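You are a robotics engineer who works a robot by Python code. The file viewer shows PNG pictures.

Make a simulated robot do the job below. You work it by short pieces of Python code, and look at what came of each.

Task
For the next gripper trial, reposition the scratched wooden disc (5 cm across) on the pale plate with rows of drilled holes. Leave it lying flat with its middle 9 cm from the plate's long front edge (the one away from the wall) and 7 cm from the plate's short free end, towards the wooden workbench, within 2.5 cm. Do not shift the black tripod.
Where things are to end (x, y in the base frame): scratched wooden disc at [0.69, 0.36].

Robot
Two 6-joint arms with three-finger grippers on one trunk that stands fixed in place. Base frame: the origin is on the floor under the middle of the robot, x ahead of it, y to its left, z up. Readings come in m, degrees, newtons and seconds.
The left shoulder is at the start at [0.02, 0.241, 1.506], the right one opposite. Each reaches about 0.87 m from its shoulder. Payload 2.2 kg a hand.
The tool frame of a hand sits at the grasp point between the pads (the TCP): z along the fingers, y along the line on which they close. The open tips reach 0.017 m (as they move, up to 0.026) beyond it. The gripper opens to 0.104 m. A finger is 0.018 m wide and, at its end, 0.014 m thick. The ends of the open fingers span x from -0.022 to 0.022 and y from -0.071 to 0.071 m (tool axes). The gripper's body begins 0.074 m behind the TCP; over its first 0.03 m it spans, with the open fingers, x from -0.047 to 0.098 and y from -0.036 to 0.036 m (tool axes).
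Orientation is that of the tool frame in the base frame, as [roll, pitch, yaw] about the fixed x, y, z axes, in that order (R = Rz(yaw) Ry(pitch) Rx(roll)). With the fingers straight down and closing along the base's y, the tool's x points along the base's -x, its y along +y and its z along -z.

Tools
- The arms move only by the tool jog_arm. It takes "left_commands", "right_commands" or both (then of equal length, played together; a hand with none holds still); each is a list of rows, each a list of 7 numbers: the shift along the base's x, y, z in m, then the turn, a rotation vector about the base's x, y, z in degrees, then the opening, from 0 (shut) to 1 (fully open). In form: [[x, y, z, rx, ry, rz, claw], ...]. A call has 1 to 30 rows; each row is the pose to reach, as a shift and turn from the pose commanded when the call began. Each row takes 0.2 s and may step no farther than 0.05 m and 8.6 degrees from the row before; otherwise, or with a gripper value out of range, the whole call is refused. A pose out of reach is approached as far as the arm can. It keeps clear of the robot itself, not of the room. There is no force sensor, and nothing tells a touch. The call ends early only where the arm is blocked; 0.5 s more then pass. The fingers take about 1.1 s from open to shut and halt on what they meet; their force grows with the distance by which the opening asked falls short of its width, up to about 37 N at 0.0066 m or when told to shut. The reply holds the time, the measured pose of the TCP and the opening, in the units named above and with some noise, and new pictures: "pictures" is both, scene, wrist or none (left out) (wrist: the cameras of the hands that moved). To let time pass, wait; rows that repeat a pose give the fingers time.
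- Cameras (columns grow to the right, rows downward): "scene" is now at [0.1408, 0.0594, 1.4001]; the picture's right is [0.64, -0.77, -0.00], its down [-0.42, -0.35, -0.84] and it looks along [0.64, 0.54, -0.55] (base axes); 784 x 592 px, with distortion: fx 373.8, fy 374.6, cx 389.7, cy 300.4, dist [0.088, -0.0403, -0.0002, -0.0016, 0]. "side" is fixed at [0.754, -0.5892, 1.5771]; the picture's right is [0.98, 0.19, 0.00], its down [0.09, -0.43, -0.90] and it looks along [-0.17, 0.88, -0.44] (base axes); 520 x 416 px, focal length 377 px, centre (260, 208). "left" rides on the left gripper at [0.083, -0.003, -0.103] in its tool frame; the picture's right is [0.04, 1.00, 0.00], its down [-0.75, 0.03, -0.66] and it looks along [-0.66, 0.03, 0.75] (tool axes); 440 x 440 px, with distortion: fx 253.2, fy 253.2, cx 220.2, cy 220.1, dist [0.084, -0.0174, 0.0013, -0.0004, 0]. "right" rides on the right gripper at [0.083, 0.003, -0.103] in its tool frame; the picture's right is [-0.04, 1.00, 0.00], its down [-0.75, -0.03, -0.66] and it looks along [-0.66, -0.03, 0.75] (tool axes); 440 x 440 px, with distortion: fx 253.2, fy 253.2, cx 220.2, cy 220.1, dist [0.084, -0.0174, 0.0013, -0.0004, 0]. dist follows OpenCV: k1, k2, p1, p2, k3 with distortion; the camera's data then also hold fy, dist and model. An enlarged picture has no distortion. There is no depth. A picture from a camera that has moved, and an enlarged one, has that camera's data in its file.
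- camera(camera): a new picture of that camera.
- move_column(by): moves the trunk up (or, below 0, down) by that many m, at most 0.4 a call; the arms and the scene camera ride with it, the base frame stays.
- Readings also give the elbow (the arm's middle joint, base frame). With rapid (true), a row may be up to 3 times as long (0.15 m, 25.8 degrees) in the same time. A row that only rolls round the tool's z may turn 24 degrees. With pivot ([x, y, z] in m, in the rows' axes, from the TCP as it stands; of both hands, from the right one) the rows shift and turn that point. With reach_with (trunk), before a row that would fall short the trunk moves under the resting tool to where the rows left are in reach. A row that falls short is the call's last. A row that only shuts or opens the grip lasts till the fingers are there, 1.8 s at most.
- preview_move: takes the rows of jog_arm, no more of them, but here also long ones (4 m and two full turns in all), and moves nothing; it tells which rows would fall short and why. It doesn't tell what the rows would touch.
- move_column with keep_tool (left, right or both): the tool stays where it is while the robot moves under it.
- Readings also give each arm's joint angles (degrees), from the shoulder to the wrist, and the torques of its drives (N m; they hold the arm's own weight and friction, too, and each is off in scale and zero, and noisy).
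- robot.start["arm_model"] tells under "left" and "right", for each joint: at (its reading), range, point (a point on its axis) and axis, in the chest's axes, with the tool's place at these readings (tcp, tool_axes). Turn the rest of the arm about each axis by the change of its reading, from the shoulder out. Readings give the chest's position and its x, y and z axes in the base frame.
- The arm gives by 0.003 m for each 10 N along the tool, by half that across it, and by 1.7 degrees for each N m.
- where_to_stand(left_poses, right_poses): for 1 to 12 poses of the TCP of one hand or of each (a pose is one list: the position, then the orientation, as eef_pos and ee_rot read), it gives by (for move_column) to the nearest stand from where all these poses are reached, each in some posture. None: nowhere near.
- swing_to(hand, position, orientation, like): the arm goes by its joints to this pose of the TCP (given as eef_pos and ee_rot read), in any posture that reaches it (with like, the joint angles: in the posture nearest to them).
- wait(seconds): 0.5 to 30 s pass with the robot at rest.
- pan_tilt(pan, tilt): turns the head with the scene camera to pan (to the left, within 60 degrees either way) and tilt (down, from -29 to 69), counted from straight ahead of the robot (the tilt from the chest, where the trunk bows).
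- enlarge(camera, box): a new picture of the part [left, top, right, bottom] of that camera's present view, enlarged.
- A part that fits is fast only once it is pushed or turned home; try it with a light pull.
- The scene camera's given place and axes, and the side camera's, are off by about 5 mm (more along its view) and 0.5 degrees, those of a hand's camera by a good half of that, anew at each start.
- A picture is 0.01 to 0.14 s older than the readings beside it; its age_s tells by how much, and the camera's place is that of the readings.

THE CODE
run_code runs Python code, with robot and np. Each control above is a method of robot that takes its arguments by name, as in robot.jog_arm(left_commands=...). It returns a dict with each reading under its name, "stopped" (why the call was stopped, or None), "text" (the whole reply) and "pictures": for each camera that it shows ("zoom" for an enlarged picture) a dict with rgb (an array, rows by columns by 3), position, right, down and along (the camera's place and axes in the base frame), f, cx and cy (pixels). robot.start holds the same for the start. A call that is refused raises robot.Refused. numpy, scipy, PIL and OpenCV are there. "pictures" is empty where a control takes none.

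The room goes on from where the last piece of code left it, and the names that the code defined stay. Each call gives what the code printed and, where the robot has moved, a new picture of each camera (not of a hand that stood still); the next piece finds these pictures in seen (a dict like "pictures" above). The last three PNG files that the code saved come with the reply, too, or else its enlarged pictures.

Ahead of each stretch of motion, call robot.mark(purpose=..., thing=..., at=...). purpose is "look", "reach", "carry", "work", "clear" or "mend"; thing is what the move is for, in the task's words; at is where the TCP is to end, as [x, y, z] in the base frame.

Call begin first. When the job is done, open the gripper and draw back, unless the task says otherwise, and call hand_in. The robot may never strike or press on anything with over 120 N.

Request:
begin()

```text
The code runs in /workdir/runs/start0.
time_s: 0.0
left_eef_pos: [0.2581, 0.3744, 0.9998]
left_ee_rot: [-179.9, 0.0, 180.0]
left_finger_gap: 0.1036
left_joint angles: [-21.2, 35.3, 0.0, 116.4, 32.6, -90.7, 14.9]
left_joint torques: [4.34, 8.14, -0.43, 6.03, -0.05, -0.05, 0.08]
left_elbow: [-0.0527, 0.438, 1.236]
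right_eef_pos: [0.5159, -0.241, 1.1156]
right_ee_rot: [-180.0, 0.0, 180.0]
right_finger_gap: 0.1037
right_joint angles: [29.5, 0.0, 0.0, 85.8, 0.0, -115.2, 0.0]
right_joint torques: [17.66, 0.56, -0.22, 7.03, 0.21, -0.25, -0.05]
right_elbow: [0.2152, -0.2428, 1.2222]
trunk travel left (down, up): [-0.698, 0.044]
chest position: [0.0005, -0.0008, 1.5052]
chest axes: [[1.0, 0.0, -0.0008], [0.0, 1.0, -0.0001], [0.0008, 0.0001, 1.0]]
head pan, tilt: [40.1, 33.2]
at 0 s; pictures: scene, right, left, side
```

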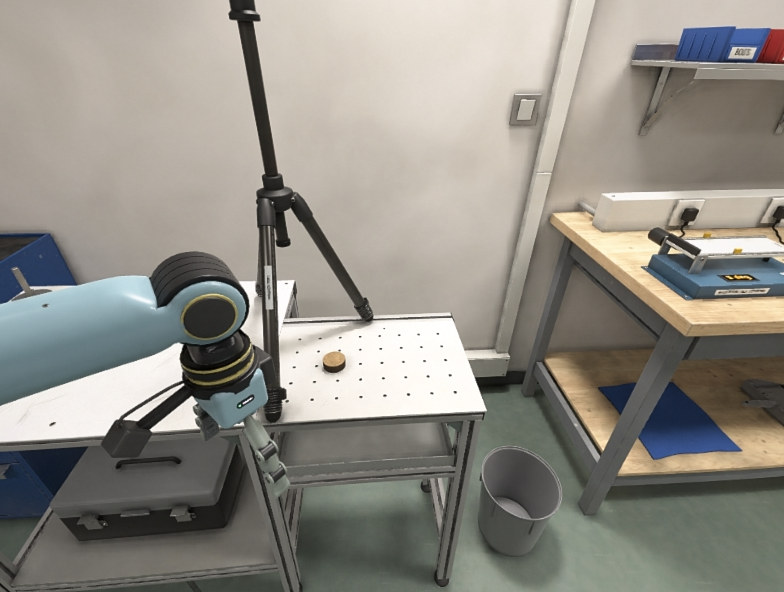

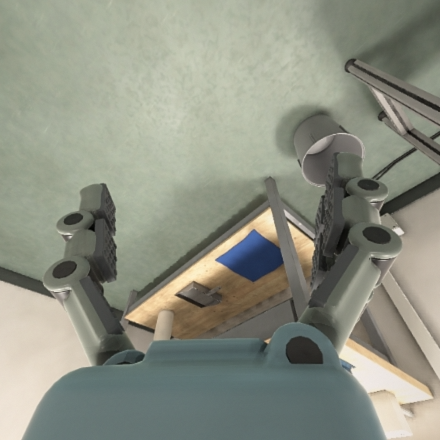

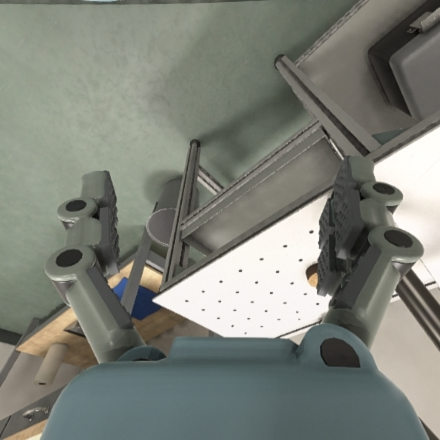

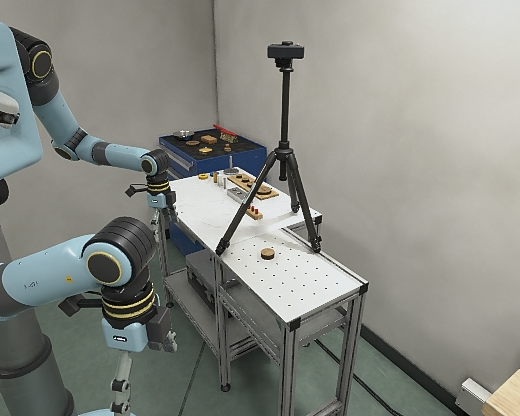

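```python
import pprint
from PIL import Image
s=robot.start
print(s.keys())
for k,v in s['pictures'].items():
    print(k,{a:b for a,b in v.items() if a!='rgb'})
pprint.pprint(s['arm_model'])
z1=robot.enlarge(camera='scene',box=[250,290,500,450])
z2=robot.enlarge(camera='side',box=[200,200,380,344])
z3=robot.enlarge(camera='scene',box=[300,336,370,388])
for z in (z1,z2,z3):
    print({a:b for a,b in z['pictures']['zoom'].items() if a!='rgb'}, z['pictures']['zoom']['rgb'].shape)
```

```text
dict_keys(['stopped', 'text', 'time_s', 'left_eef_pos', 'left_ee_rot', 'left_finger_gap', 'left_joint angles', 'left_joint torques', 'left_elbow', 'right_eef_pos', 'right_ee_rot', 'right_finger_gap', 'right_joint angles', 'right_joint torques', 'right_elbow', 'trunk travel left (down, up)', 'chest position', 'chest axes', 'head pan, tilt', 'pictures', 'arm_model'])
scene {'position': array([0.1408, 0.0594, 1.4001]), 'right': array([ 6.44e-01, -7.65e-01, -1.00e-04]), 'down': array([-0.4191, -0.3527, -0.8366]), 'along': array([ 0.64  ,  0.5389, -0.5477]), 'f': 373.8, 'cx': 389.7, 'cy': 300.4, 'fy': 374.6, 'dist': array([ 0.088 , -0.0403, -0.0002, -0.0016,  0.    ]), 'model': 'radial', 'age_s': 0.036}
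right {'position': array([ 0.4331, -0.2365,  1.219 ]), 'right': array([4.010e-02, 9.992e-01, 8.000e-04]), 'down': array([ 0.7545, -0.0307,  0.6556]), 'along': array([ 0.6551, -0.0257, -0.7551]), 'f': 253.2, 'cx': 220.2, 'cy': 220.1, 'fy': 253.2, 'dist': array([ 0.084 , -0.0174,  0.0013, -0.0004,  0.    ]), 'model': 'radial', 'age_s': 0.035}
left {'position': array([0.176 , 0.3706, 1.101 ]), 'right': array([-4.050e-02,  9.992e-01,  3.000e-04]), 'down': array([0.7541, 0.0304, 0.6561]), 'along': array([ 0.6556,  0.0267, -0.7547]), 'f': 253.2, 'cx': 220.2, 'cy': 220.1, 'fy': 253.2, 'dist': array([ 0.084 , -0.0174,  0.0013, -0.0004,  0.    ]), 'model': 'radial', 'age_s': 0.039}
side {'position': array([ 0.754 , -0.5892,  1.5771]), 'right': array([0.9811, 0.1937, 0.    ]), 'down': array([ 0.0851, -0.4312, -0.8983]), 'along': array([-0.174 ,  0.8812, -0.4395]), 'f': 377.2, 'cx': 260.0, 'cy': 208.0, 'age_s': 0.017}
{'left': {'at': [-21.24, 35.27, 0.0, 116.37, 32.55, -90.73, 14.86],
          'axis': [[0.0, -1.0, -0.0001],
                   [0.9322, 0.0, -0.3621],
                   [0.0, 0.0, 0.0],
                   [-0.2091, -0.8164, -0.5384],
                   [-0.9664, 0.2565, -0.0136],
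                   [-0.2565, -0.9665, -0.0004],
                   [-0.0009, -0.0002, 1.0]],
          'point': [[0.0196, 0.17, 0.0003],
                    [0.0196, 0.241, 0.0003],
                    [-0.0108, 0.3005, -0.0781],
                    [-0.0535, 0.4392, -0.2719],
                    [0.049, 0.429, -0.2961],
                    [0.2572, 0.3737, -0.2932],
                    [0.2573, 0.3737, -0.3482]],
          'range': [[-66.0, 170.0],
                    [-23.0, 147.0],
                    [0.0, 0.0],
                    [2.0, 144.0],
                    [-164.0, 164.0],
                    [-115.0, 115.0],
                    [-172.0, 172.0]],
          'slides': [False, False, False, False, False, False, False],
          'tcp': [0.2574, 0.3738, -0.5054],
          'tool_axes': [[-1.0, 0.0, -0.0009],
                        [0.0, 1.0, 0.0002],
                        [0.0009, 0.0002, -1.0]]},
 'right': {'at': [29.46, 0.0, 0.0, 85.76, 0.0, -115.17, 0.0],
           'axis': [[0.0, -1.0, -0.0001],
                    [-0.8706, 0.0001, -0.4921],
                    [0.0, 0.0, 0.0],
                    [0.0, -1.0, -0.0001],
                    [0.9046, 0.0, 0.4263],
                    [0.0, -1.0, -0.0001],
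                    [0.0012, 0.0001, -1.0]],
           'point': [[0.0196, -0.1704, 0.0002],
                     [0.0196, -0.2414, 0.0002],
                     [0.0703, -0.2413, -0.0894],
                     [0.215, -0.2413, -0.2836],
                     [0.3196, -0.2413, -0.2679],
                     [0.5145, -0.2413, -0.176],
                     [0.5146, -0.2413, -0.231]],
           'range': [[-66.0, 170.0],
                     [-23.0, 147.0],
                     [0.0, 0.0],
                     [2.0, 144.0],
                     [-164.0, 164.0],
                     [-115.0, 115.0],
                     [-172.0, 172.0]],
           'slides': [False, False, False, False, False, False, False],
           'tcp': [0.5147, -0.2413, -0.3882],
           'tool_axes': [[-1.0, 0.0, -0.0012],
                         [0.0, 1.0, 0.0001],
                         [0.0012, 0.0001, -1.0]]}}
{'position': array([0.1408, 0.0594, 1.4001]), 'right': array([ 6.44e-01, -7.65e-01, -1.00e-04]), 'down': array([-0.4191, -0.3527, -0.8366]), 'along': array([ 0.64  ,  0.5389, -0.5477]), 'f': 1184.0, 'cx': 436.7, 'cy': 78.6, 'age_s': 0.036} (591, 784, 3)
{'position': array([ 0.754 , -0.5892,  1.5771]), 'right': array([0.9811, 0.1937, 0.    ]), 'down': array([ 0.0851, -0.4312, -0.8983]), 'along': array([-0.174 ,  0.8812, -0.4395]), 'f': 1089.8, 'cx': 173.3, 'cy': 23.1, 'age_s': 0.017} (416, 520, 3)
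{'position': array([0.1408, 0.0594, 1.4001]), 'right': array([ 6.44e-01, -7.65e-01, -1.00e-04]), 'down': array([-0.4191, -0.3527, -0.8366]), 'along': array([ 0.64  ,  0.5389, -0.5477]), 'f': 4213.8, 'cx': 1004.3, 'cy': -393.8, 'age_s': 0.036} (591, 784, 3)
at 0 s; pictures: 002_zoom.png, 003_zoom.png, 004_zoom.png
```

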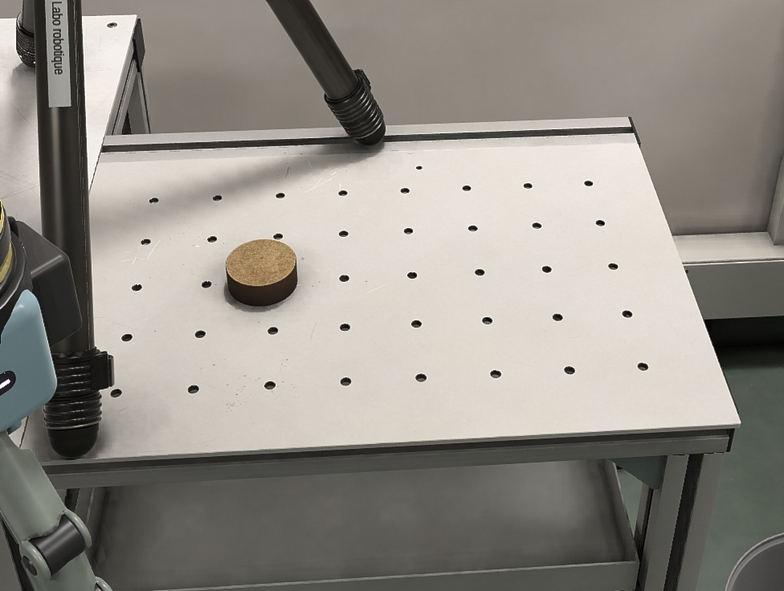

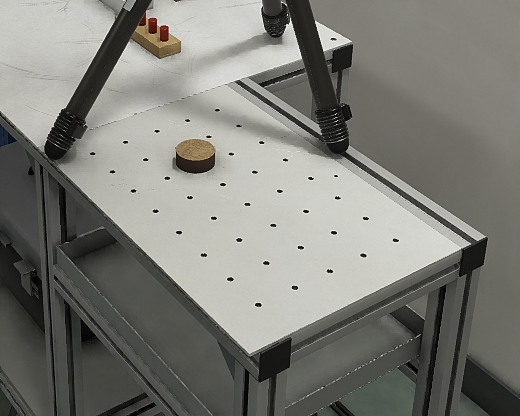

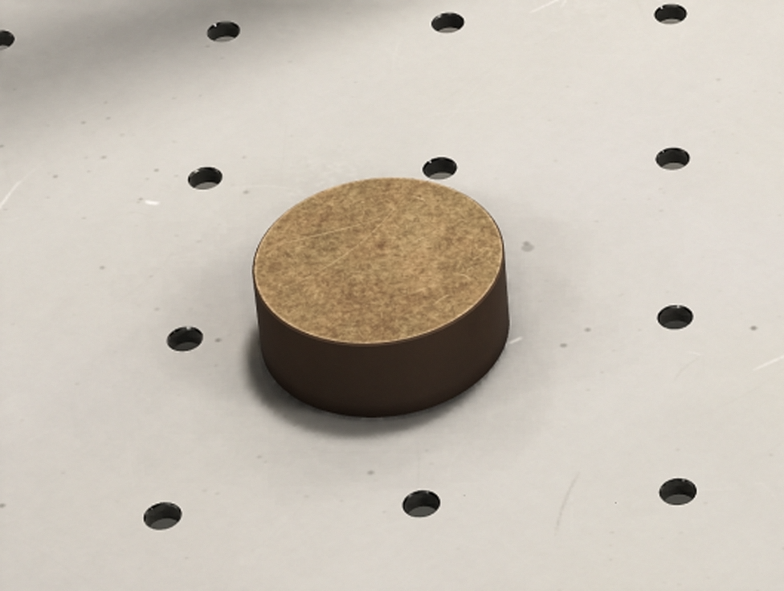

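```python
import cv2
from scipy.optimize import least_squares
Z1=z1['pictures']['zoom'];Z2=z2['pictures']['zoom'];Z3=z3['pictures']['zoom']
def ray(c,u,v):
    if 'dist' in c:
        K=np.array([[c['f'],0,c['cx']],[0,c.get('fy',c['f']),c['cy']],[0,0,1]])
        x,y=cv2.undistortPoints(np.array([[[u,v]]],float),K,np.array(c['dist']))[0,0]
    else:
        x=(u-c['cx'])/c['f'];y=(v-c['cy'])/c['f']
    d=np.array(c['along'])+x*np.array(c['right'])+y*np.array(c['down'])
    return np.array(c['position']),d/np.linalg.norm(d)
def proj(c,P):
    P=np.atleast_2d(P)-np.array(c['position'])
    X=np.stack([P@c['right'],P@c['down'],P@c['along']],1)
    if 'dist' in c:
        K=np.array([[c['f'],0,c['cx']],[0,c.get('fy',c['f']),c['cy']],[0,0,1]])
        return cv2.projectPoints(X,np.zeros(3),np.zeros(3),K,np.array(c['dist']))[0][:,0]
    return np.stack([c['cx']+c['f']*X[:,0]/X[:,2],c['cy']+c['f']*X[:,1]/X[:,2]],1)
def tri(*obs):
    A=np.zeros((3,3));b=np.zeros(3);R=[]
    for c,u,v in obs:
        o,d=ray(c,u,v);M=np.eye(3)-np.outer(d,d);A+=M;b+=M@o;R.append((o,M))
    p=np.linalg.solve(A,b)
    return p,[round(float(np.linalg.norm(M@(p-o))),4) for o,M in R]
def onz(c,u,v,z):
    o,d=ray(c,u,v);return o+d*(z-o[2])/d[2]
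np.set_printoptions(precision=4,suppress=True)
print('disc top',tri((Z1,261.5,262),(Z2,195.5,150)))
print('corner front free',tri((Z1,740,425),(Z2,252,356)))
print('corner back free',tri((Z1,639,142),(Z2,462,248)))
for a,b in [((643,367),(258,305)),((588,183.5),(396,240.5)),((116,393),(93,153.5)),((154,200.5),(218,110.5)),((346,381),(155.5,211))]:
    print('hole',tri((Z1,*a),(Z2,*b)))
print('foot front',tri((Z1,73,442),(Z2,55,150)))
print('foot back',tri((Z1,370,133),(Z2,339,146)))
z4=robot.enlarge(camera='side',box=[190,30,350,270])
z5=robot.enlarge(camera='scene',box=[190,150,420,430])
z6=robot.enlarge(camera='left',box=[140,190,380,370])
for z in (z4,z5,z6):
    print({a:b for a,b in z['pictures']['zoom'].items() if a!='rgb'}, z['pictures']['zoom']['rgb'].shape)
```

```text
disc top (array([0.5531, 0.5729, 0.819 ]), [0.0007, 0.0007])
corner front free (array([0.6677, 0.246 , 0.7921]), [0.0034, 0.0034])
corner back free (array([0.8816, 0.4566, 0.7995]), [0.0025, 0.0025])
hole (array([0.6651, 0.3182, 0.7972]), [0.0026, 0.0026])
hole (array([0.8078, 0.4592, 0.7973]), [0.0024, 0.0024])
hole (array([0.418 , 0.5698, 0.7989]), [0.0007, 0.0007])
hole (array([0.561 , 0.7092, 0.7995]), [0.0003, 0.0003])
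hole (array([0.524 , 0.4616, 0.7985]), [0.0013, 0.0013])
foot front (array([0.3722, 0.55  , 0.8098]), [0.0019, 0.0019])
foot back (array([0.7319, 0.632 , 0.8091]), [0.0016, 0.0016])
{'position': array([ 0.754 , -0.5892,  1.5771]), 'right': array([0.9811, 0.1937, 0.    ]), 'down': array([ 0.0851, -0.4312, -0.8983]), 'along': array([-0.174 ,  0.8812, -0.4395]), 'f': 653.9, 'cx': 242.7, 'cy': 308.5, 'age_s': 0.017} (416, 520, 3)
{'position': array([0.1408, 0.0594, 1.4001]), 'right': array([ 0.644 , -0.765 , -0.0001]), 'down': array([-0.4191, -0.3527, -0.8366]), 'along': array([ 0.64  ,  0.5389, -0.5477]), 'f': 800.3, 'cx': 568.3, 'cy': 317.0, 'age_s': 0.036} (591, 784, 3)
{'position': array([0.176 , 0.3706, 1.101 ]), 'right': array([-0.0405,  0.9992,  0.0003]), 'down': array([0.7541, 0.0304, 0.6561]), 'along': array([ 0.6556,  0.0267, -0.7547]), 'f': 474.5, 'cx': 148.8, 'cy': 111.6, 'age_s': 0.039} (440, 440, 3)
at 0 s; pictures: 005_zoom.png, 006_zoom.png, 007_zoom.png
```

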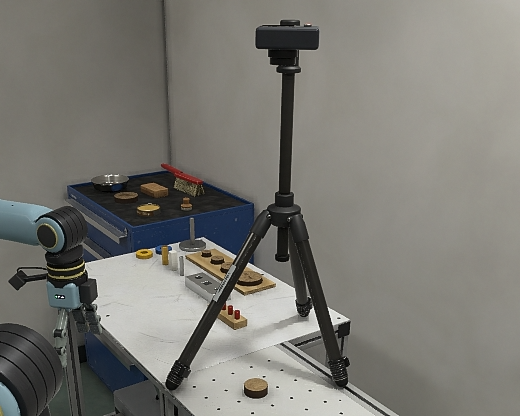

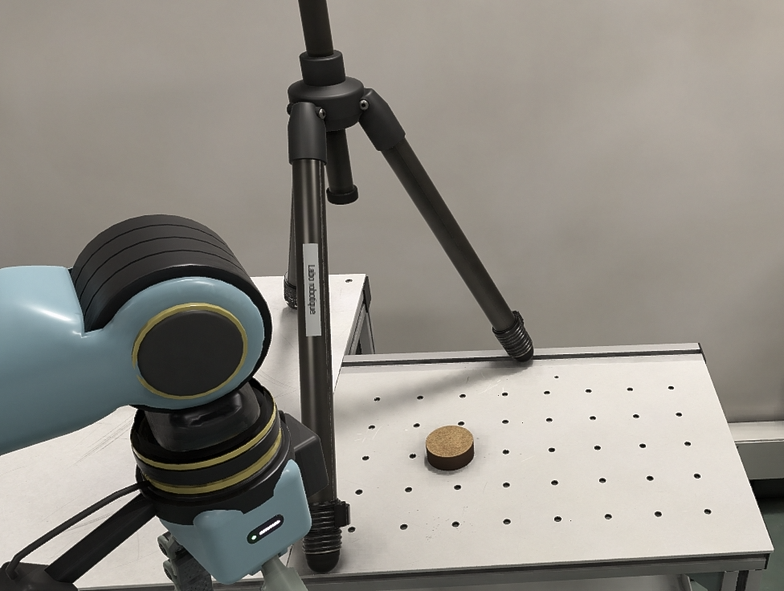

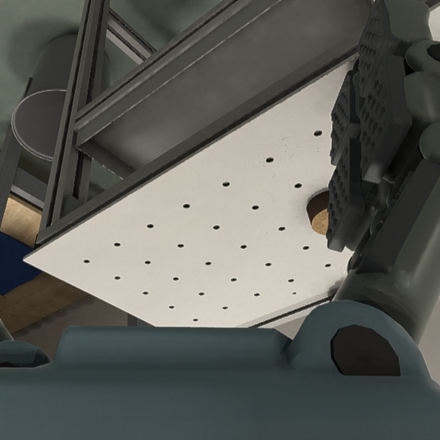

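```python
Z4=z4['pictures']['zoom'];Z5=z5['pictures']['zoom'];Z6=z6['pictures']['zoom']
print('hub collar top',tri((Z5,321,58),(Z4,284.5,195)))
print('col bottom',tri((Z5,342,195),(Z4,282,258)))
print('third foot',tri((Z5,293,297),(Z4,304,310)))
print('leg front top',tri((Z5,308,160),(Z4,259,231)))
print('leg back top',tri((Z5,390,140),(Z4,301,238)))
print('leg front bottom',tri((Z5,322,565),(Z4,173,385)))
print('leg back bottom',tri((Z5,523,353),(Z4,341,383)))
print('corner', tri((Z1,740,425),(Z6,23,257)), tri((Z2,252,356),(Z6,23,257)))
print('hole',tri((Z1,643,367),(Z6,87,261.5)),tri((Z2,258,305),(Z6,87,261.5)))
print('hole',tri((Z1,346,381),(Z6,226,184)),tri((Z2,155.5,211),(Z6,226,184)))
for z in (0.798,0.80):
    print(z,[onz(Z1,*p,z) for p in [(740,425),(639,142),(100,460)]])
    print(z,[onz(Z6,*p,z) for p in [(23,257),(87,261.5),(226,184)]])
# disc
for z in (0.816,0.818,0.82):
    a,b,c,d=[onz(Z3,*p,z) for p in [(254,268),(504,254),(388,177),(368,345)]]
    print(z,(a+b)/2,(c+d)/2,np.linalg.norm(a-b),np.linalg.norm(c-d))
print(onz(Z3,372,417,0.798),onz(Z3,368,345,0.818))
```

```text
hub collar top (array([0.5812, 0.7386, 1.1885]), [0.0002, 0.0002])
col bottom (array([0.5796, 0.7396, 1.0464]), [0.0004, 0.0004])
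third foot (array([0.6136, 0.9531, 0.8193]), [0.0002, 0.0002])
leg front top (array([0.5316, 0.7131, 1.111 ]), [0.0032, 0.0032])
leg back top (array([0.6227, 0.7038, 1.1058]), [0.0023, 0.0023])
leg front bottom (array([0.373 , 0.5533, 0.8055]), [0.0033, 0.0033])
leg back bottom (array([0.7302, 0.6303, 0.8099]), [0.0001, 0.0001])
corner (array([0.6632, 0.2441, 0.7974]), [0.0032, 0.0032]) (array([0.6695, 0.2449, 0.7968]), [0.0003, 0.0003])
hole (array([0.6627, 0.3174, 0.8012]), [0.0037, 0.0037]) (array([0.6669, 0.3187, 0.8011]), [0.0011, 0.0011])
hole (array([0.5198, 0.4572, 0.8052]), [0.0013, 0.0013]) (array([0.5253, 0.4592, 0.8018]), [0.0, 0.0])
0.798 [array([0.6592, 0.2415, 0.798 ]), array([0.8802, 0.455 , 0.798 ]), array([0.378, 0.533, 0.798])]
0.798 [array([0.6671, 0.2454, 0.798 ]), array([0.6736, 0.3187, 0.798 ]), array([0.5297, 0.4604, 0.798 ])]
0.8 [array([0.6575, 0.2409, 0.8   ]), array([0.8777, 0.4537, 0.8   ]), array([0.3772, 0.5315, 0.8   ])]
0.8 [array([0.6638, 0.2462, 0.8   ]), array([0.6703, 0.319 , 0.8   ]), array([0.5274, 0.4598, 0.8   ])]
0.816 [0.554  0.5744 0.816 ] [0.5542 0.5751 0.816 ] 0.05078683665603453 0.05078295007375337
0.818 [0.5525 0.5727 0.818 ] [0.5528 0.5733 0.818 ] 0.05061293891025113 0.050609065635904546
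0.82 [0.5511 0.5709 0.82  ] [0.5514 0.5715 0.82  ] 0.05043904116446765 0.050435181198055734
[0.5339 0.5571 0.798 ] [0.5342 0.5562 0.818 ]
at 0 s; pictures: none, as the robot has not moved
```

```python
from scipy.spatial.transform import Rotation as Rot
def tool_R(xdir_deg,tilt=0,tiltdir_deg=0):
    # xdir: azimuth of tool x (camera side). tilt: fingers lean toward azimuth tiltdir
    a=np.radians(xdir_deg);x=np.array([np.cos(a),np.sin(a),0]);z=np.array([0,0,-1.]);y=np.cross(z,x)
    R=np.stack([x,y,z],1)
    b=np.radians(tiltdir_deg);d=np.array([np.cos(b),np.sin(b),0])
    ax=np.cross(z,d)
    return Rot.from_rotvec(ax*np.radians(tilt)).as_matrix()@R
def eul(R): return [round(float(v),2) for v in Rot.from_matrix(R).as_euler('xyz',degrees=True)]
for xd,t,td in [(180,0,0),(225,0,0),(270,0,0),(240,10,60),(240,15,60),(225,15,45),(225,25,45),(210,20,30)]:
    R=tool_R(xd,t,td);e=eul(R)
    P=[[0.553,0.572,0.83]+e,[0.553,0.56,0.89]+e,[0.688,0.36,0.83]+e,[0.688,0.36,0.89]+e]
    r=robot.where_to_stand(left_poses=P)
    print(xd,t,td,e,r['text'])
    print('   pick only',robot.where_to_stand(left_poses=P[:2])['text'])
```

```text
180 0 0 [180.0, 0.0, 180.0] by: None
   pick only by: -0.5
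225 0 0 [-180.0, 0.0, -135.0] by: None
   pick only by: -0.5
270 0 0 [180.0, 0.0, -90.0] by: None
   pick only by: -0.5
240 10 60 [180.0, 10.0, -120.0] by: -0.4
   pick only by: -0.5
240 15 60 [180.0, 15.0, -120.0] by: -0.4
   pick only by: -0.5
225 15 45 [-180.0, 15.0, -135.0] by: -0.4
   pick only by: -0.5
225 25 45 [-180.0, 25.0, -135.0] by: -0.4
   pick only by: -0.4
210 20 30 [-180.0, 20.0, -150.0] by: -0.4
   pick only by: -0.4
at 0 s; pictures: scene, side
```

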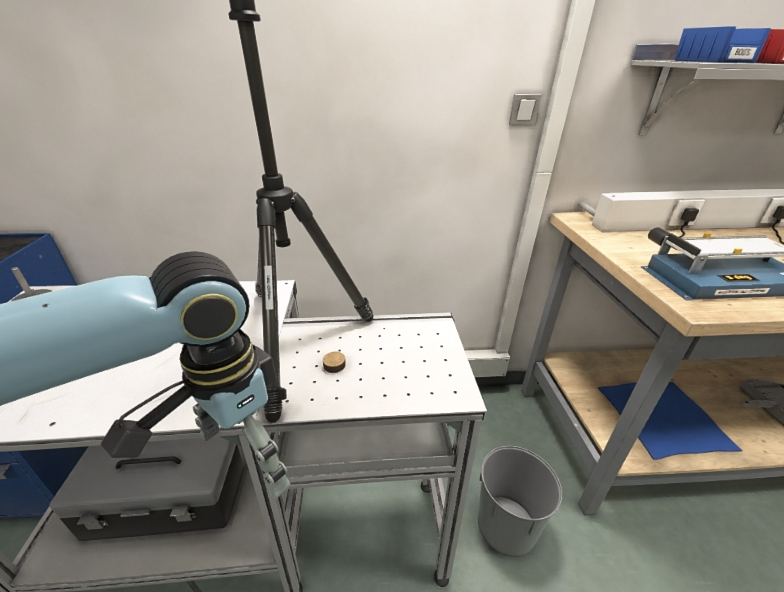

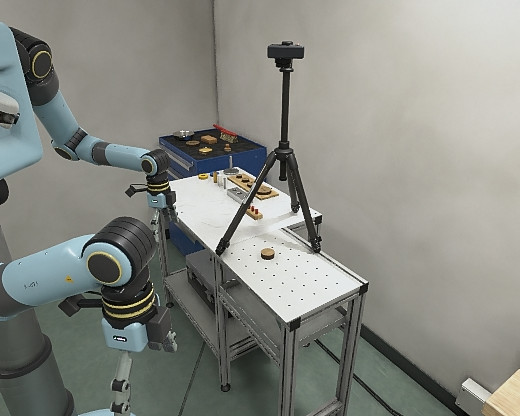

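```python
AM=s['arm_model']['left']
q0=np.array(AM['at']);AX=np.array(AM['axis']);PT=np.array(AM['point']);RG=np.array(AM['range'])
T0=np.array(AM['tcp']);R0=np.array(AM['tool_axes']).T
def fk(q,ch):
    R=np.eye(3);t=np.zeros(3);pts=[];Rs=[]
    for i in range(7):
        pts.append(R@PT[i]+t)
        if i!=2:
            a=AX[i]/np.linalg.norm(AX[i]);Ri=Rot.from_rotvec(a*np.radians(q[i]-q0[i])).as_matrix()
            t=R@(PT[i]-Ri@PT[i])+t;R=R@Ri
        Rs.append(R)
    return R@T0+t+ch,R@R0,np.array(pts)+ch,Rs
idx=[0,1,3,4,5,6]
def ik(p,R,ch,qi):
    def f(x):
        q=np.zeros(7);q[idx]=x;P,RR,_,_=fk(q,ch)
        return np.r_[P-p,0.2*Rot.from_matrix(RR@R.T).as_rotvec()]
    r=least_squares(f,np.clip(qi[idx],RG[idx,0]+.01,RG[idx,1]-.01),bounds=(RG[idx,0],RG[idx,1]))
    q=np.zeros(7);q[idx]=r.x;return q,np.linalg.norm(r.fun)
legs=[(np.array([0.372,0.552,0.805]),np.array([0.562,0.728,1.16]),0.016),
      (np.array([0.731,0.631,0.805]),np.array([0.603,0.722,1.16]),0.016),
      (np.array([0.581,0.739,1.04]),np.array([0.581,0.739,1.5]),0.016),
      (np.array([0.581,0.739,1.14]),np.array([0.581,0.739,1.17]),0.045)]
def dseg(P,a,b):
    d=b-a;t=np.clip((P-a)@d/(d@d),0,1);return np.linalg.norm(P-a-t[:,None]*d,axis=1)
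def spheres(q,ch,gap=0.08):
    P,R,pts,Rs=fk(q,ch);S={}
    lin=lambda a,b,n=8:np.linspace(a,b,n)
    S['upper']=(lin(pts[1],pts[3]),0.06)
    S['fore']=(lin(pts[3],pts[5]),0.048)
    S['wrist']=(pts[5][None],0.068)
    tl=lambda L:(np.array(L)@R.T+P)
    S['body']=(tl(lin([0,0,-0.17],[0,0,-0.10])),0.055)
    S['box']=(tl([[-0.05,0,-0.13],[-0.05,0,-0.1]]),0.03)
    S['cam']=(tl([[0.09,0,-0.11]]),0.03)
    h=gap/2+0.008
    S['fing']=(tl([[x,sg*h,z] for x in(-0.012,0.012) for sg in(-1,1) for z in(0.014,0,-0.02,-0.04)]),0.015)
    return S
def clear(q,ch,gap=0.08):
    S=spheres(q,ch,gap)
    return {k:round(float(min((dseg(v,a,b)-r-rr).min() for a,b,rr in legs)),3) for k,(v,r) in S.items()}
ch0=np.array([0.0005,-0.0008,1.5052])
for by in (-0.3,-0.35,-0.4):
    ch=ch0+[0,0,by]
    print('by',by,'start',ik(np.array(s['left_eef_pos']),tool_R(180),ch,q0))
    for t,td in [(10,60),(12,75),(15,60),(15,75),(15,90),(20,75)]:
        R=tool_R(td+180,t,td)
        q,e=ik(np.array([0.553,0.572,0.833]),R,ch,np.array([50,30,0,40,0,-80,0.]))
        print(t,td,q.round(0),round(e,4),clear(q,ch))
    for t,td in [(12,15),(15,15),(15,40)]:
        R=tool_R(td+180,t,td)
        q,e=ik(np.array([0.688,0.36,0.833]),R,ch,np.array([50,30,0,40,0,-80,0.]))
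        print('  place',t,td,q.round(0),round(e,4),fk(q,ch)[2][3])
```

```text
by -0.3 start (array([  1.4073,  89.9863,   0.    , 140.6651,  91.4164, -94.2561,
        50.6866]), np.float64(0.016186657089602433))
10 60 [ 43.  33.   0.  53.  17. -92.  40.] 0.0 {'upper': 0.196, 'fore': 0.065, 'wrist': 0.045, 'body': 0.044, 'box': 0.063, 'cam': 0.099, 'fing': 0.056}
12 75 [ 44.  31.   0.  53.  12. -93.  55.] 0.0 {'upper': 0.197, 'fore': 0.077, 'wrist': 0.057, 'body': 0.052, 'box': 0.057, 'cam': 0.123, 'fing': 0.057}
15 60 [ 39.  32.   0.  59.  15. -91.  43.] 0.0 {'upper': 0.195, 'fore': 0.075, 'wrist': 0.055, 'body': 0.047, 'box': 0.063, 'cam': 0.101, 'fing': 0.056}
15 75 [ 42.  31.   0.  56.  10. -93.  56.] 0.0 {'upper': 0.196, 'fore': 0.084, 'wrist': 0.065, 'body': 0.054, 'box': 0.059, 'cam': 0.126, 'fing': 0.057}
15 90 [ 45.  29.   0.  50.   6. -94.  70.] 0.0 {'upper': 0.199, 'fore': 0.09, 'wrist': 0.073, 'body': 0.06, 'box': 0.056, 'cam': 0.147, 'fing': 0.059}
20 75 [ 39.  30.   0.  60.   6. -92.  58.] 0.0 {'upper': 0.196, 'fore': 0.095, 'wrist': 0.077, 'body': 0.058, 'box': 0.063, 'cam': 0.129, 'fing': 0.057}
  place 12 15 [ 62.  10.   0.  27.   3. -78.   6.] 0.0 [0.3328 0.2984 1.073 ]
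  place 15 15 [ 57.  10.   0.  36.   4. -79.   7.] 0.0 [0.3203 0.299  1.0469]
  place 15 40 [ 61.   8.   0.  30.  -5. -78.  34.] 0.0 [0.3312 0.286  1.0646]
by -0.35 start (array([  12.9132,   89.9835,    0.    ,  139.8325,  100.2043, -100.9943,
         50.6003]), np.float64(0.013122175569523884))
10 60 [ 45.  34.   0.  58.  18. -99.  41.] 0.0 {'upper': 0.167, 'fore': 0.064, 'wrist': 0.045, 'body': 0.044, 'box': 0.063, 'cam': 0.099, 'fing': 0.056}
12 75 [  46.   33.    0.   58.   13. -100.   55.] 0.0 {'upper': 0.168, 'fore': 0.075, 'wrist': 0.057, 'body': 0.052, 'box': 0.057, 'cam': 0.123, 'fing': 0.057}
15 60 [ 41.  34.   0.  64.  16. -98.  43.] 0.0 {'upper': 0.166, 'fore': 0.073, 'wrist': 0.055, 'body': 0.047, 'box': 0.063, 'cam': 0.101, 'fing': 0.056}
15 75 [  44.   32.    0.   61.   11. -100.   56.] 0.0 {'upper': 0.167, 'fore': 0.081, 'wrist': 0.065, 'body': 0.054, 'box': 0.059, 'cam': 0.126, 'fing': 0.057}
15 90 [  47.   30.    0.   56.    6. -101.   69.] 0.0 {'upper': 0.17, 'fore': 0.088, 'wrist': 0.073, 'body': 0.06, 'box': 0.056, 'cam': 0.147, 'fing': 0.059}
20 75 [ 41.  31.   0.  65.   7. -99.  57.] 0.0 {'upper': 0.166, 'fore': 0.092, 'wrist': 0.077, 'body': 0.058, 'box': 0.063, 'cam': 0.129, 'fing': 0.057}
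  place 12 15 [ 61.  10.   0.  37.   3. -87.   7.] 0.0 [0.3314 0.3007 1.0207]
  place 15 15 [ 58.  10.   0.  44.   4. -87.   7.] 0.0 [0.322  0.3013 1.0011]
  place 15 40 [ 60.   8.   0.  39.  -4. -87.  33.] 0.0 [0.3307 0.2878 1.0142]
by -0.4 start (array([  23.844 ,   89.9806,    0.    ,  137.7619,  108.2247, -106.8079,
         50.3264]), np.float64(0.0050795452020249736))
10 60 [  48.   35.    0.   61.   18. -106.   40.] 0.0 {'upper': 0.14, 'fore': 0.062, 'wrist': 0.045, 'body': 0.044, 'box': 0.063, 'cam': 0.099, 'fing': 0.056}
12 75 [  49.   34.    0.   61.   13. -107.   54.] 0.0 {'upper': 0.14, 'fore': 0.073, 'wrist': 0.057, 'body': 0.052, 'box': 0.057, 'cam': 0.123, 'fing': 0.057}
15 60 [  45.   35.    0.   67.   16. -104.   42.] 0.0 {'upper': 0.138, 'fore': 0.071, 'wrist': 0.055, 'body': 0.047, 'box': 0.063, 'cam': 0.101, 'fing': 0.056}
15 75 [  47.   33.    0.   64.   10. -106.   55.] 0.0 {'upper': 0.139, 'fore': 0.079, 'wrist': 0.065, 'body': 0.054, 'box': 0.059, 'cam': 0.126, 'fing': 0.057}
15 90 [  51.   31.    0.   59.    6. -108.   68.] 0.0 {'upper': 0.143, 'fore': 0.085, 'wrist': 0.073, 'body': 0.06, 'box': 0.056, 'cam': 0.147, 'fing': 0.059}
20 75 [  45.   32.    0.   68.    6. -105.   56.] 0.0 {'upper': 0.138, 'fore': 0.088, 'wrist': 0.077, 'body': 0.058, 'box': 0.063, 'cam': 0.129, 'fing': 0.057}
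  place 12 15 [ 64.  10.   0.  42.   3. -94.   7.] 0.0 [0.3359 0.3023 0.9825]
  place 15 15 [ 60.  11.   0.  48.   4. -94.   7.] 0.0 [0.3282 0.3029 0.9647]
  place 15 40 [ 63.   8.   0.  44.  -4. -94.  32.] 0.0 [0.3358 0.2891 0.9763]
at 0 s; pictures: none, as the robot has not moved
```

```python
from scipy.spatial.transform import Slerp
def rows_for(p0,Rc,poses):
    return [list(map(float,np.r_[p-p0,Rot.from_matrix(R@Rc.T).as_rotvec(degrees=True),c])) for p,R,c in poses]
def smooth(n):
    t=np.arange(1,n+1)/n;return 0.5*t+0.5*(3*t**2-2*t**3)
def seg(pa,Ra,ca,pb,Rb,cb,n,via=None):
    sl=Slerp([0,1],Rot.from_matrix([Ra,Rb]));out=[]
    for t in smooth(n):
        t=min(t,1.0)
        p=pa+(pb-pa)*t if via is None else (1-t)**2*pa+2*t*(1-t)*via+t*t*pb
        out.append((p,sl(t).as_matrix(),ca+(cb-ca)*t))
    return out
def check(poses,ch,q):
    for p,R,c in poses:
        q,e=ik(p,R,ch,q);cl=clear(q,ch,c*0.104);k=min(cl,key=cl.get)
        print(p.round(3),q.round(0),round(e,4),k,cl[k],'elbow',fk(q,ch)[2][3].round(2))
    return q
pS=np.array(s['left_eef_pos']);RS=tool_R(180)
Rg=tool_R(245,12,65)
W=np.array([0.515,0.47,0.91])
A=seg(pS,RS,1.0,W,Rg,0.8,11,via=np.array([0.42,0.37,0.96]))
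q=check(A,ch0,q0)
for by in (-0.1,-0.2,-0.3,-0.32):
    q=check([A[-1]],ch0+[0,0,by],q)
print(robot.preview_move(left_commands=rows_for(pS,RS,A))['text'])
```

```text
[0.276 0.374 0.995] [-18.  33.   0. 113.  30. -92.  16.] 0.0 fing 0.191 elbow [-0.04  0.43  1.22]
[0.3   0.375 0.989] [-14.  30.   0. 110.  27. -92.  18.] 0.0 fing 0.178 elbow [-0.02  0.41  1.21]
[0.328 0.378 0.981] [ -9.  26.   0. 105.  24. -92.  21.] 0.0 fing 0.163 elbow [0.   0.39 1.2 ]
[0.358 0.383 0.972] [ -4.  24.   0.  99.  21. -91.  25.] 0.0 fing 0.148 elbow [0.03 0.38 1.19]
[0.388 0.391 0.963] [  1.  22.   0.  92.  18. -89.  29.] 0.0 fing 0.133 elbow [0.06 0.37 1.19]
[0.418 0.402 0.952] [  6.  20.   0.  84.  15. -86.  34.] 0.0 fing 0.118 elbow [0.08 0.36 1.19]
[0.445 0.415 0.942] [ 11.  19.   0.  76.  13. -82.  39.] 0.0 fing 0.105 elbow [0.11 0.35 1.19]
[0.468 0.43  0.932] [ 16.  19.   0.  67.  11. -78.  44.] 0.0 fing 0.094 elbow [0.14 0.35 1.2 ]
[0.488 0.445 0.923] [ 22.  18.   0.  57.   9. -74.  48.] 0.0 fing 0.085 elbow [0.17 0.35 1.21]
[0.504 0.459 0.916] [ 27.  18.   0.  48.   7. -69.  52.] 0.0 fing 0.08 elbow [0.19 0.35 1.23]
[0.515 0.47  0.91 ] [ 31.  18.   0.  39.   6. -65.  54.] 0.0 fing 0.077 elbow [0.22 0.35 1.24]
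[0.515 0.47  0.91 ] [ 25.  22.   0.  66.  10. -86.  56.] 0.0 fing 0.077 elbow [0.18 0.37 1.13]
[0.515 0.47  0.91 ] [  27.   26.    0.   80.   14. -102.   57.] 0.0 fing 0.077 elbow [0.19 0.39 1.05]
[0.515 0.47  0.91 ] [  34.   29.    0.   87.   17. -115.   58.] 0.0024 fing 0.076 elbow [0.21 0.41 0.97]
[0.515 0.47  0.91 ] [  34.   31.    0.   89.   19. -115.   59.] 0.0116 fing 0.075 elbow [0.21 0.42 0.96]
every row is in reach
at 0 s; pictures: scene, side
```

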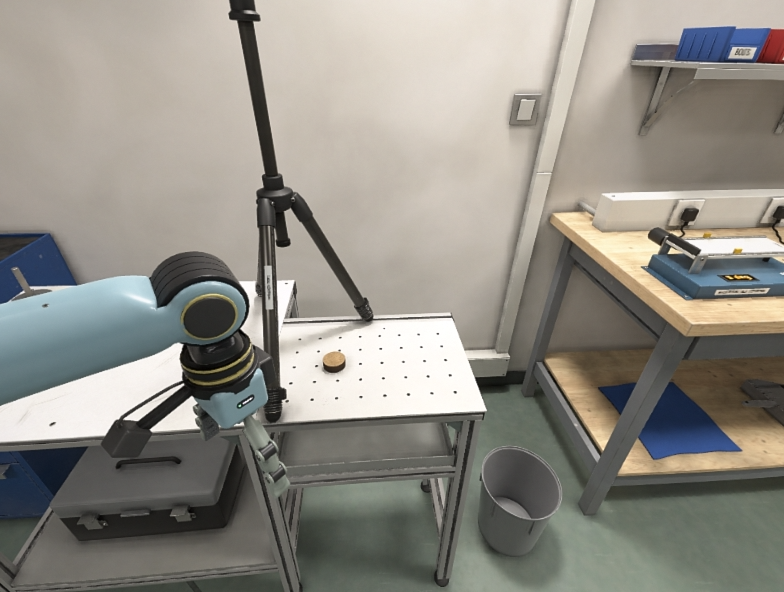

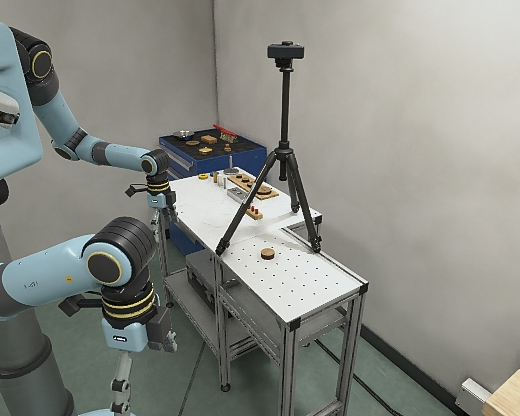

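```python
qg=np.array([31,18,0,39,6,-65,54.])
for t,td in [(13,60),(15,60),(15,50)]:
  for Wc in [(0.515,0.47,0.90),(0.51,0.46,0.885),(0.52,0.47,0.89),(0.53,0.47,0.90)]:
    R=tool_R(td+180,t,td);o=[]
    for by in (0,-0.29,-0.30):
        q,e=ik(np.array(Wc),R,ch0+[0,0,by],qg);o.append((int(q[3]),int(q[5]),round(float(e),3)))
    print(t,td,Wc,o,min(clear(q,ch0+[0,0,by]).values()))
for by in (-0.29,-0.30):
  for t,td in [(13,20),(15,20),(15,30)]:
    for z in (0.833,0.87):
      q,e=ik(np.array([0.688,0.36,z]),tool_R(td+180,t,td),ch0+[0,0,by],np.array([50,10,0,40,0,-80,0.]));print(by,t,td,z,q.round(0),round(e,4))
```

```text
13 60 (0.515, 0.47, 0.9) [(36, -61, 0.0), (87, -111, 0.0), (88, -113, 0.0)] 0.077
13 60 (0.51, 0.46, 0.885) [(34, -58, 0.0), (88, -111, 0.0), (89, -112, 0.0)] 0.08
13 60 (0.52, 0.47, 0.89) [(28, -56, 0.0), (85, -110, 0.0), (86, -111, 0.0)] 0.079
13 60 (0.53, 0.47, 0.9) [(26, -56, 0.0), (83, -110, 0.0), (84, -112, 0.0)] 0.086
15 60 (0.515, 0.47, 0.9) [(39, -60, 0.0), (88, -111, 0.0), (89, -112, 0.0)] 0.076
15 60 (0.51, 0.46, 0.885) [(37, -58, 0.0), (90, -110, 0.0), (90, -111, 0.0)] 0.08
15 60 (0.52, 0.47, 0.89) [(31, -56, 0.0), (87, -109, 0.0), (87, -110, 0.0)] 0.079
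15 60 (0.53, 0.47, 0.9) [(30, -57, 0.0), (85, -110, 0.0), (85, -111, 0.0)] 0.086
15 50 (0.515, 0.47, 0.9) [(42, -59, 0.0), (90, -109, 0.0), (90, -110, 0.0)] 0.077
15 50 (0.51, 0.46, 0.885) [(40, -57, 0.0), (91, -108, 0.0), (92, -109, 0.0)] 0.081
15 50 (0.52, 0.47, 0.89) [(35, -55, 0.0), (88, -107, 0.0), (89, -109, 0.0)] 0.08
15 50 (0.53, 0.47, 0.9) [(34, -56, 0.0), (86, -108, 0.0), (87, -109, 0.0)] 0.087
-0.29 13 20 0.833 [ 61.   9.   0.  28.   2. -76.  12.] 0.0
-0.29 13 20 0.87 [ 60.  10.   0.  36.   2. -84.  12.] 0.0
-0.29 15 20 0.833 [ 58.   9.   0.  34.   2. -77.  13.] 0.0
-0.29 15 20 0.87 [ 57.  10.   0.  41.   2. -84.  13.] 0.0
-0.29 15 30 0.833 [ 59.   8.   0.  31.  -2. -77.  23.] 0.0
-0.29 15 30 0.87 [ 58.   9.   0.  39.  -1. -84.  23.] 0.0
-0.3 13 20 0.833 [ 60.   9.   0.  30.   2. -78.  12.] 0.0
-0.3 13 20 0.87 [ 60.  10.   0.  38.   2. -85.  12.] 0.0
-0.3 15 20 0.833 [ 57.   9.   0.  36.   2. -79.  13.] 0.0
-0.3 15 20 0.87 [ 58.  10.   0.  42.   2. -85.  13.] 0.0
-0.3 15 30 0.833 [ 58.   9.   0.  34.  -1. -79.  23.] 0.0
-0.3 15 30 0.87 [ 59.   9.   0.  40.  -1. -85.  23.] 0.0
at 0 s; pictures: none, as the robot has not moved
```

```python
Rg=tool_R(238,14,58)
W=np.array([0.515,0.47,0.895])
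A=seg(pS,RS,1.0,W,Rg,0.8,11,via=np.array([0.42,0.37,0.96]))
rows=rows_for(pS,RS,A)
pv=robot.preview_move(left_commands=rows)['text'];print(pv)
if 'every row is in reach' in pv:
    robot.mark(purpose='reach',thing='scratched wooden disc',at=[0.553,0.572,0.833])
    r=robot.jog_arm(left_commands=rows,pictures='none');print(r['text'])
    if r['stopped'] is None:
        r=robot.move_column(by=-0.30,keep_tool='left');print(r['text'])
```

```text
every row is in reach
time_s: 2.9
left_eef_pos: [0.5134, 0.4682, 0.8939]
left_ee_rot: [179.8, 13.8, -121.9]
left_finger_gap: 0.083
left_joint angles: [30.6, 17.4, 0.0, 36.9, 5.0, -59.8, 48.0]
left_joint torques: [19.25, 6.72, -0.17, 6.5, -0.36, 0.36, 0.09]
left_elbow: [0.212, 0.344, 1.2387]
right_eef_pos: [0.5161, -0.241, 1.1152]
right_ee_rot: [-180.0, 0.0, 180.0]
right_finger_gap: 0.1037
right_joint angles: [29.5, 0.0, 0.0, 85.6, 0.0, -115.1, 0.0]
right_joint torques: [18.19, 1.34, -0.63, 6.8, 0.18, -0.29, -0.05]
right_elbow: [0.2152, -0.2428, 1.2222]
left joints allow a turn about the tool's z of: [220.0, -120.0]
trunk travel left (down, up): [-0.698, 0.044]
chest position: [0.0005, -0.001, 1.5052]
chest axes: [[1.0, 0.0, -0.0008], [0.0, 1.0, 0.0], [0.0008, 0.0, 1.0]]
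head pan, tilt: [40.1, 33.2]
time_s: 7.8
left_eef_pos: [0.5149, 0.4692, 0.8958]
left_ee_rot: [-180.0, 14.0, -121.9]
left_finger_gap: 0.083
left_joint angles: [31.7, 30.9, 0.0, 92.6, 18.6, -113.0, 53.7]
left_joint torques: [17.26, 7.7, -0.15, 5.35, -0.4, 0.27, 0.03]
left_elbow: [0.2018, 0.4188, 0.9619]
right_eef_pos: [0.5086, -0.2421, 0.7929]
right_ee_rot: [179.9, -2.3, -179.9]
right_finger_gap: 0.1037
right_joint angles: [29.4, 0.2, 0.0, 86.3, 0.4, -114.9, 0.1]
right_joint torques: [16.73, 1.03, -0.46, 7.01, 0.15, -0.24, 0.0]
right_elbow: [0.2148, -0.2407, 0.9132]
trunk travel left (down, up): [-0.398, 0.344]
chest position: [0.0156, 0.0003, 1.2079]
chest axes: [[0.9984, 0.0, -0.0563], [0.0, 1.0, 0.0], [0.0563, 0.0, 0.9984]]
head pan, tilt: [40.1, 33.2]
at 8 s; pictures: scene, right, left, side
```

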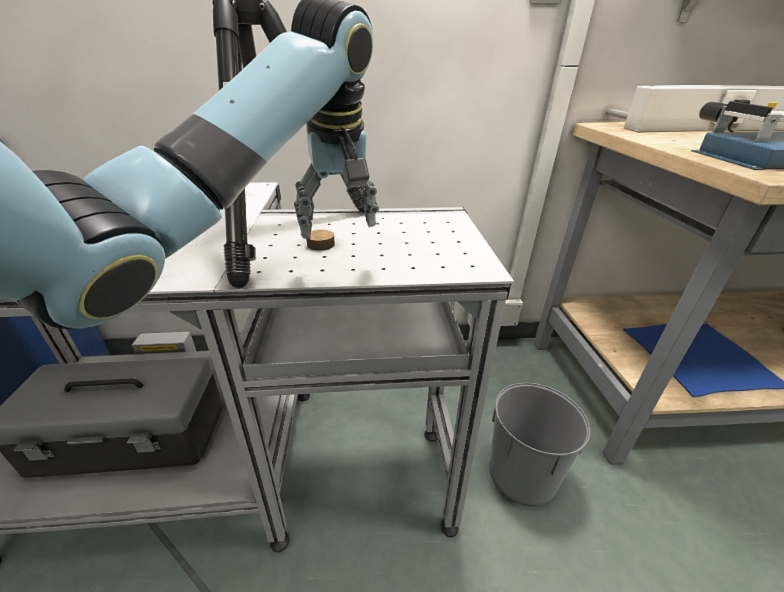

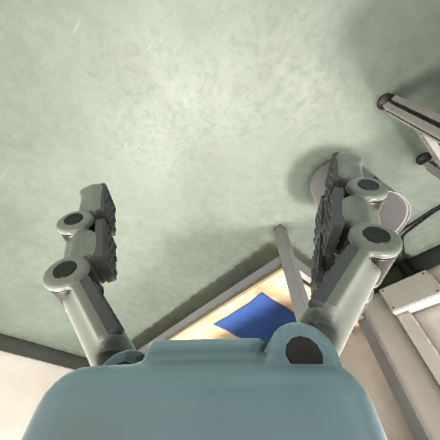

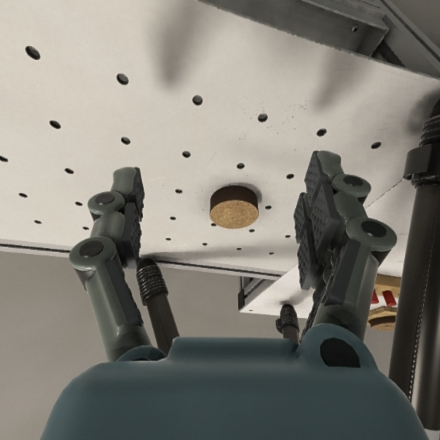

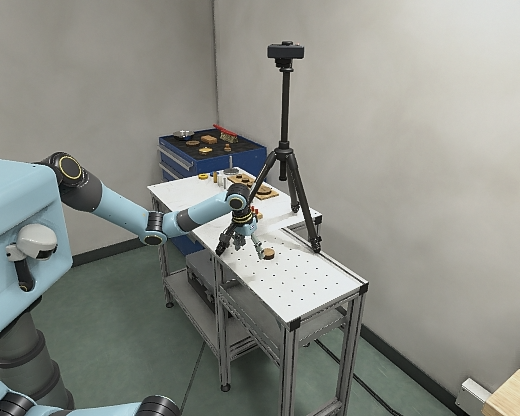

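```python
L=seen['left'];print({a:b for a,b in L.items() if a!='rgb'})
z7=robot.enlarge(camera='left',box=[194,167,274,247]);Z7=z7['pictures']['zoom']
print({a:b for a,b in Z7.items() if a!='rgb'})
g=cv2.cvtColor(L['rgb'],cv2.COLOR_RGB2GRAY).astype(float)
def cen(g,u,v,r=9):
    u=int(round(u));v=int(round(v));w=g[v-r:v+r+1,u-r:u+r+1];bg=np.percentile(w,75)
    m=np.clip((bg-w)/(bg-w.min())*2-0.4,0,1);yy,xx=np.mgrid[-r:r+1,-r:r+1]
    return u+(m*xx).sum()/m.sum(),v+(m*yy).sum()/m.sum()
# (i along long dir from the tripod end, j from front)
H={(5,0):(32,52),(4,0):(122,79),(3,0):(197,100),(2,0):(263,118),(1,0):(321,132),(0,0):(376,145),
   (5,1):(55,124),(4,1):(126,141),(3,1):(186,154),(2,1):(241,166),(1,1):(290,176),(5,2):(69,171),(3,2):(178,191),(3,3):(173,218)}
Hc={k:cen(g,*v,r=10 if k[1]==0 else 6) for k,v in H.items()}
K=np.array([[L['f'],0,L['cx']],[0,L['fy'],L['cy']],[0,0,1]])
obj=np.array([[0.05*i,0.05*j,0] for i,j in Hc],float);img=np.array(list(Hc.values()))
ok,rv,tv=cv2.solvePnP(obj,img,K,np.array(L['dist']))
print('res',np.abs(cv2.projectPoints(obj,rv,tv,K,np.array(L['dist']))[0][:,0]-img).max())
Rc=np.stack([L['right'],L['down'],L['along']],1)
Rp=Rc@cv2.Rodrigues(rv)[0];tp=Rc@tv[:,0]+L['position']
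print(Rp,tp);print(obj@Rp.T+tp)
```

```text
{'position': array([0.4621, 0.3785, 0.9739]), 'right': array([-0.8681,  0.4963, -0.0091]), 'down': array([0.2787, 0.5025, 0.8185]), 'along': array([ 0.4108,  0.7079, -0.5745]), 'f': 253.2, 'cx': 220.2, 'cy': 220.1, 'fy': 253.2, 'dist': array([ 0.084 , -0.0174,  0.0013, -0.0004,  0.    ]), 'model': 'radial', 'age_s': 0.032}
{'position': array([0.4621, 0.3785, 0.9739]), 'right': array([-0.8681,  0.4963, -0.0091]), 'down': array([0.2787, 0.5025, 0.8185]), 'along': array([ 0.4108,  0.7079, -0.5745]), 'f': 1396.6, 'cx': 144.2, 'cy': 291.8, 'age_s': 0.032}
res 0.1490107132942171
[[ 0.704   0.7102 -0.004 ]
 [-0.7102  0.704   0.0056]
 [ 0.0068 -0.001   1.    ]] [0.4221 0.5634 0.7982]
[[0.5981 0.3859 0.7999]
 [0.5629 0.4214 0.7996]
 [0.5277 0.4569 0.7993]
 [0.4925 0.4924 0.7989]
 [0.4573 0.5279 0.7986]
 [0.4221 0.5634 0.7982]
 [0.6336 0.4211 0.7999]
 [0.5984 0.4566 0.7995]
 [0.5632 0.4921 0.7992]
 [0.528  0.5276 0.7989]
 [0.4928 0.5631 0.7985]
 [0.6692 0.4563 0.7998]
 [0.5988 0.5273 0.7992]
 [0.6343 0.5625 0.7991]]
at 8 s; pictures: 031_zoom.png
```

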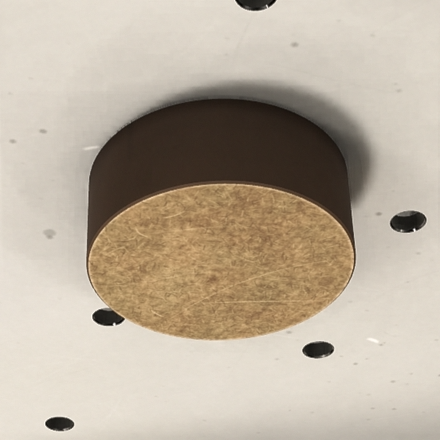

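```python
rim=[(88,264),(355,259),(221,182),(222,340),(130,205),(313,204),(130,318),(313,317)]
def fitc(c,pts,z):
    P=np.array([onz(c,*p,z)[:2] for p in pts])
    r=least_squares(lambda x:np.linalg.norm(P-x[:2],axis=1)-x[2],[*P.mean(0),0.025]);return r.x,np.abs(r.fun).max()
for z in (0.818,0.8195,0.821): print(z,fitc(Z7,rim,z))
print(onz(Z7,221,99,0.7995),onz(Z7,221,182,0.8195))
# update model for the bowed chest
def setchest(r):
    global CH,CR
    CH=np.array(r['chest position']);CR=np.array(r['chest axes']).T
setchest(r)
_fk=fk
def fk(q,ch):
    P,R,pts,Rs=_fk(q,np.zeros(3));return CR@P+ch,CR@R,pts@CR.T+ch,Rs
qn=np.array(r['left_joint angles']);print(fk(qn,CH)[0],r['left_eef_pos'])
```

```text
0.818 (array([0.5568, 0.5706, 0.0251]), np.float64(0.0004357956606516611))
0.8195 (array([0.5559, 0.5688, 0.0249]), np.float64(0.00043160262970059343))
0.821 (array([0.555 , 0.5669, 0.0246]), np.float64(0.000427409598668535))
[0.5444 0.5473 0.7995] [0.5445 0.5465 0.8195]
[0.5153 0.4693 0.8964] [0.5149, 0.4692, 0.8958]
at 8 s; pictures: none, as the robot has not moved
```

```python
D=np.array([0.5555,0.569])
dd=np.array([np.cos(np.radians(58)),np.sin(np.radians(58))])
G=np.r_[D-0.0048*dd,0.833]
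B=seg(W,Rg,0.8,G,Rg,0.8,7,via=np.array([0.549,0.556,0.885]))
check(B,CH,qn)
rows=rows_for(W,Rg,B)
pv=robot.preview_move(left_commands=rows)['text'];print(pv)
if 'every row is in reach' in pv:
    robot.mark(purpose='reach',thing='scratched wooden disc',at=G.tolist())
    r=robot.jog_arm(left_commands=rows,pictures='none');print(r['text'])
    z8=robot.enlarge(camera='side',box=[235,215,305,271])
    z9=robot.enlarge(camera='scene',box=[270,190,370,265])
```

```text
[0.521 0.486 0.893] [  33.   32.    0.   89.   19. -111.   52.] 0.0 fing 0.067 elbow [0.2  0.42 0.97]
[0.53  0.507 0.888] [  34.   33.    0.   84.   20. -108.   50.] 0.0 fing 0.059 elbow [0.21 0.43 0.98]
[0.538 0.528 0.88 ] [  36.   34.    0.   79.   20. -104.   48.] 0.0 fing 0.052 elbow [0.21 0.43 0.98]
[0.545 0.545 0.869] [  37.   34.    0.   74.   19. -101.   46.] 0.0 fing 0.048 elbow [0.22 0.44 0.99]
[0.549 0.556 0.856] [ 38.  34.   0.  70.  19. -98.  44.] 0.0 fing 0.05 elbow [0.22 0.43 0.99]
[0.552 0.562 0.843] [ 38.  34.   0.  67.  18. -95.  43.] 0.0 body 0.051 elbow [0.22 0.43 0.99]
[0.553 0.565 0.833] [ 38.  34.   0.  65.  18. -93.  43.] 0.0 body 0.05 elbow [0.22 0.43 0.99]
every row is in reach
time_s: 9.8
left_eef_pos: [0.5525, 0.5629, 0.8326]
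left_ee_rot: [179.9, 13.9, -121.9]
left_finger_gap: 0.083
left_joint angles: [38.3, 33.7, 0.0, 65.3, 18.1, -93.7, 42.8]
left_joint torques: [18.91, 10.09, 0.03, 6.7, -0.35, 0.27, 0.14]
left_elbow: [0.2258, 0.4315, 0.987]
right_eef_pos: [0.5084, -0.2422, 0.7924]
right_ee_rot: [179.9, -2.3, -179.9]
right_finger_gap: 0.1037
right_joint angles: [29.4, 0.2, 0.0, 86.3, 0.4, -114.9, 0.1]
right_joint torques: [17.07, 0.95, -0.2, 7.05, 0.13, -0.31, -0.03]
right_elbow: [0.2124, -0.2426, 0.9122]
left joints allow a turn about the tool's z of: [210.0, -130.0]
trunk travel left (down, up): [-0.398, 0.344]
chest position: [0.0155, 0.0004, 1.2079]
chest axes: [[0.9984, 0.0, -0.0563], [0.0, 1.0, -0.0001], [0.0563, 0.0001, 0.9984]]
head pan, tilt: [40.1, 33.2]
at 10 s; pictures: scene, left, side, 034_zoom.png, 035_zoom.png
```

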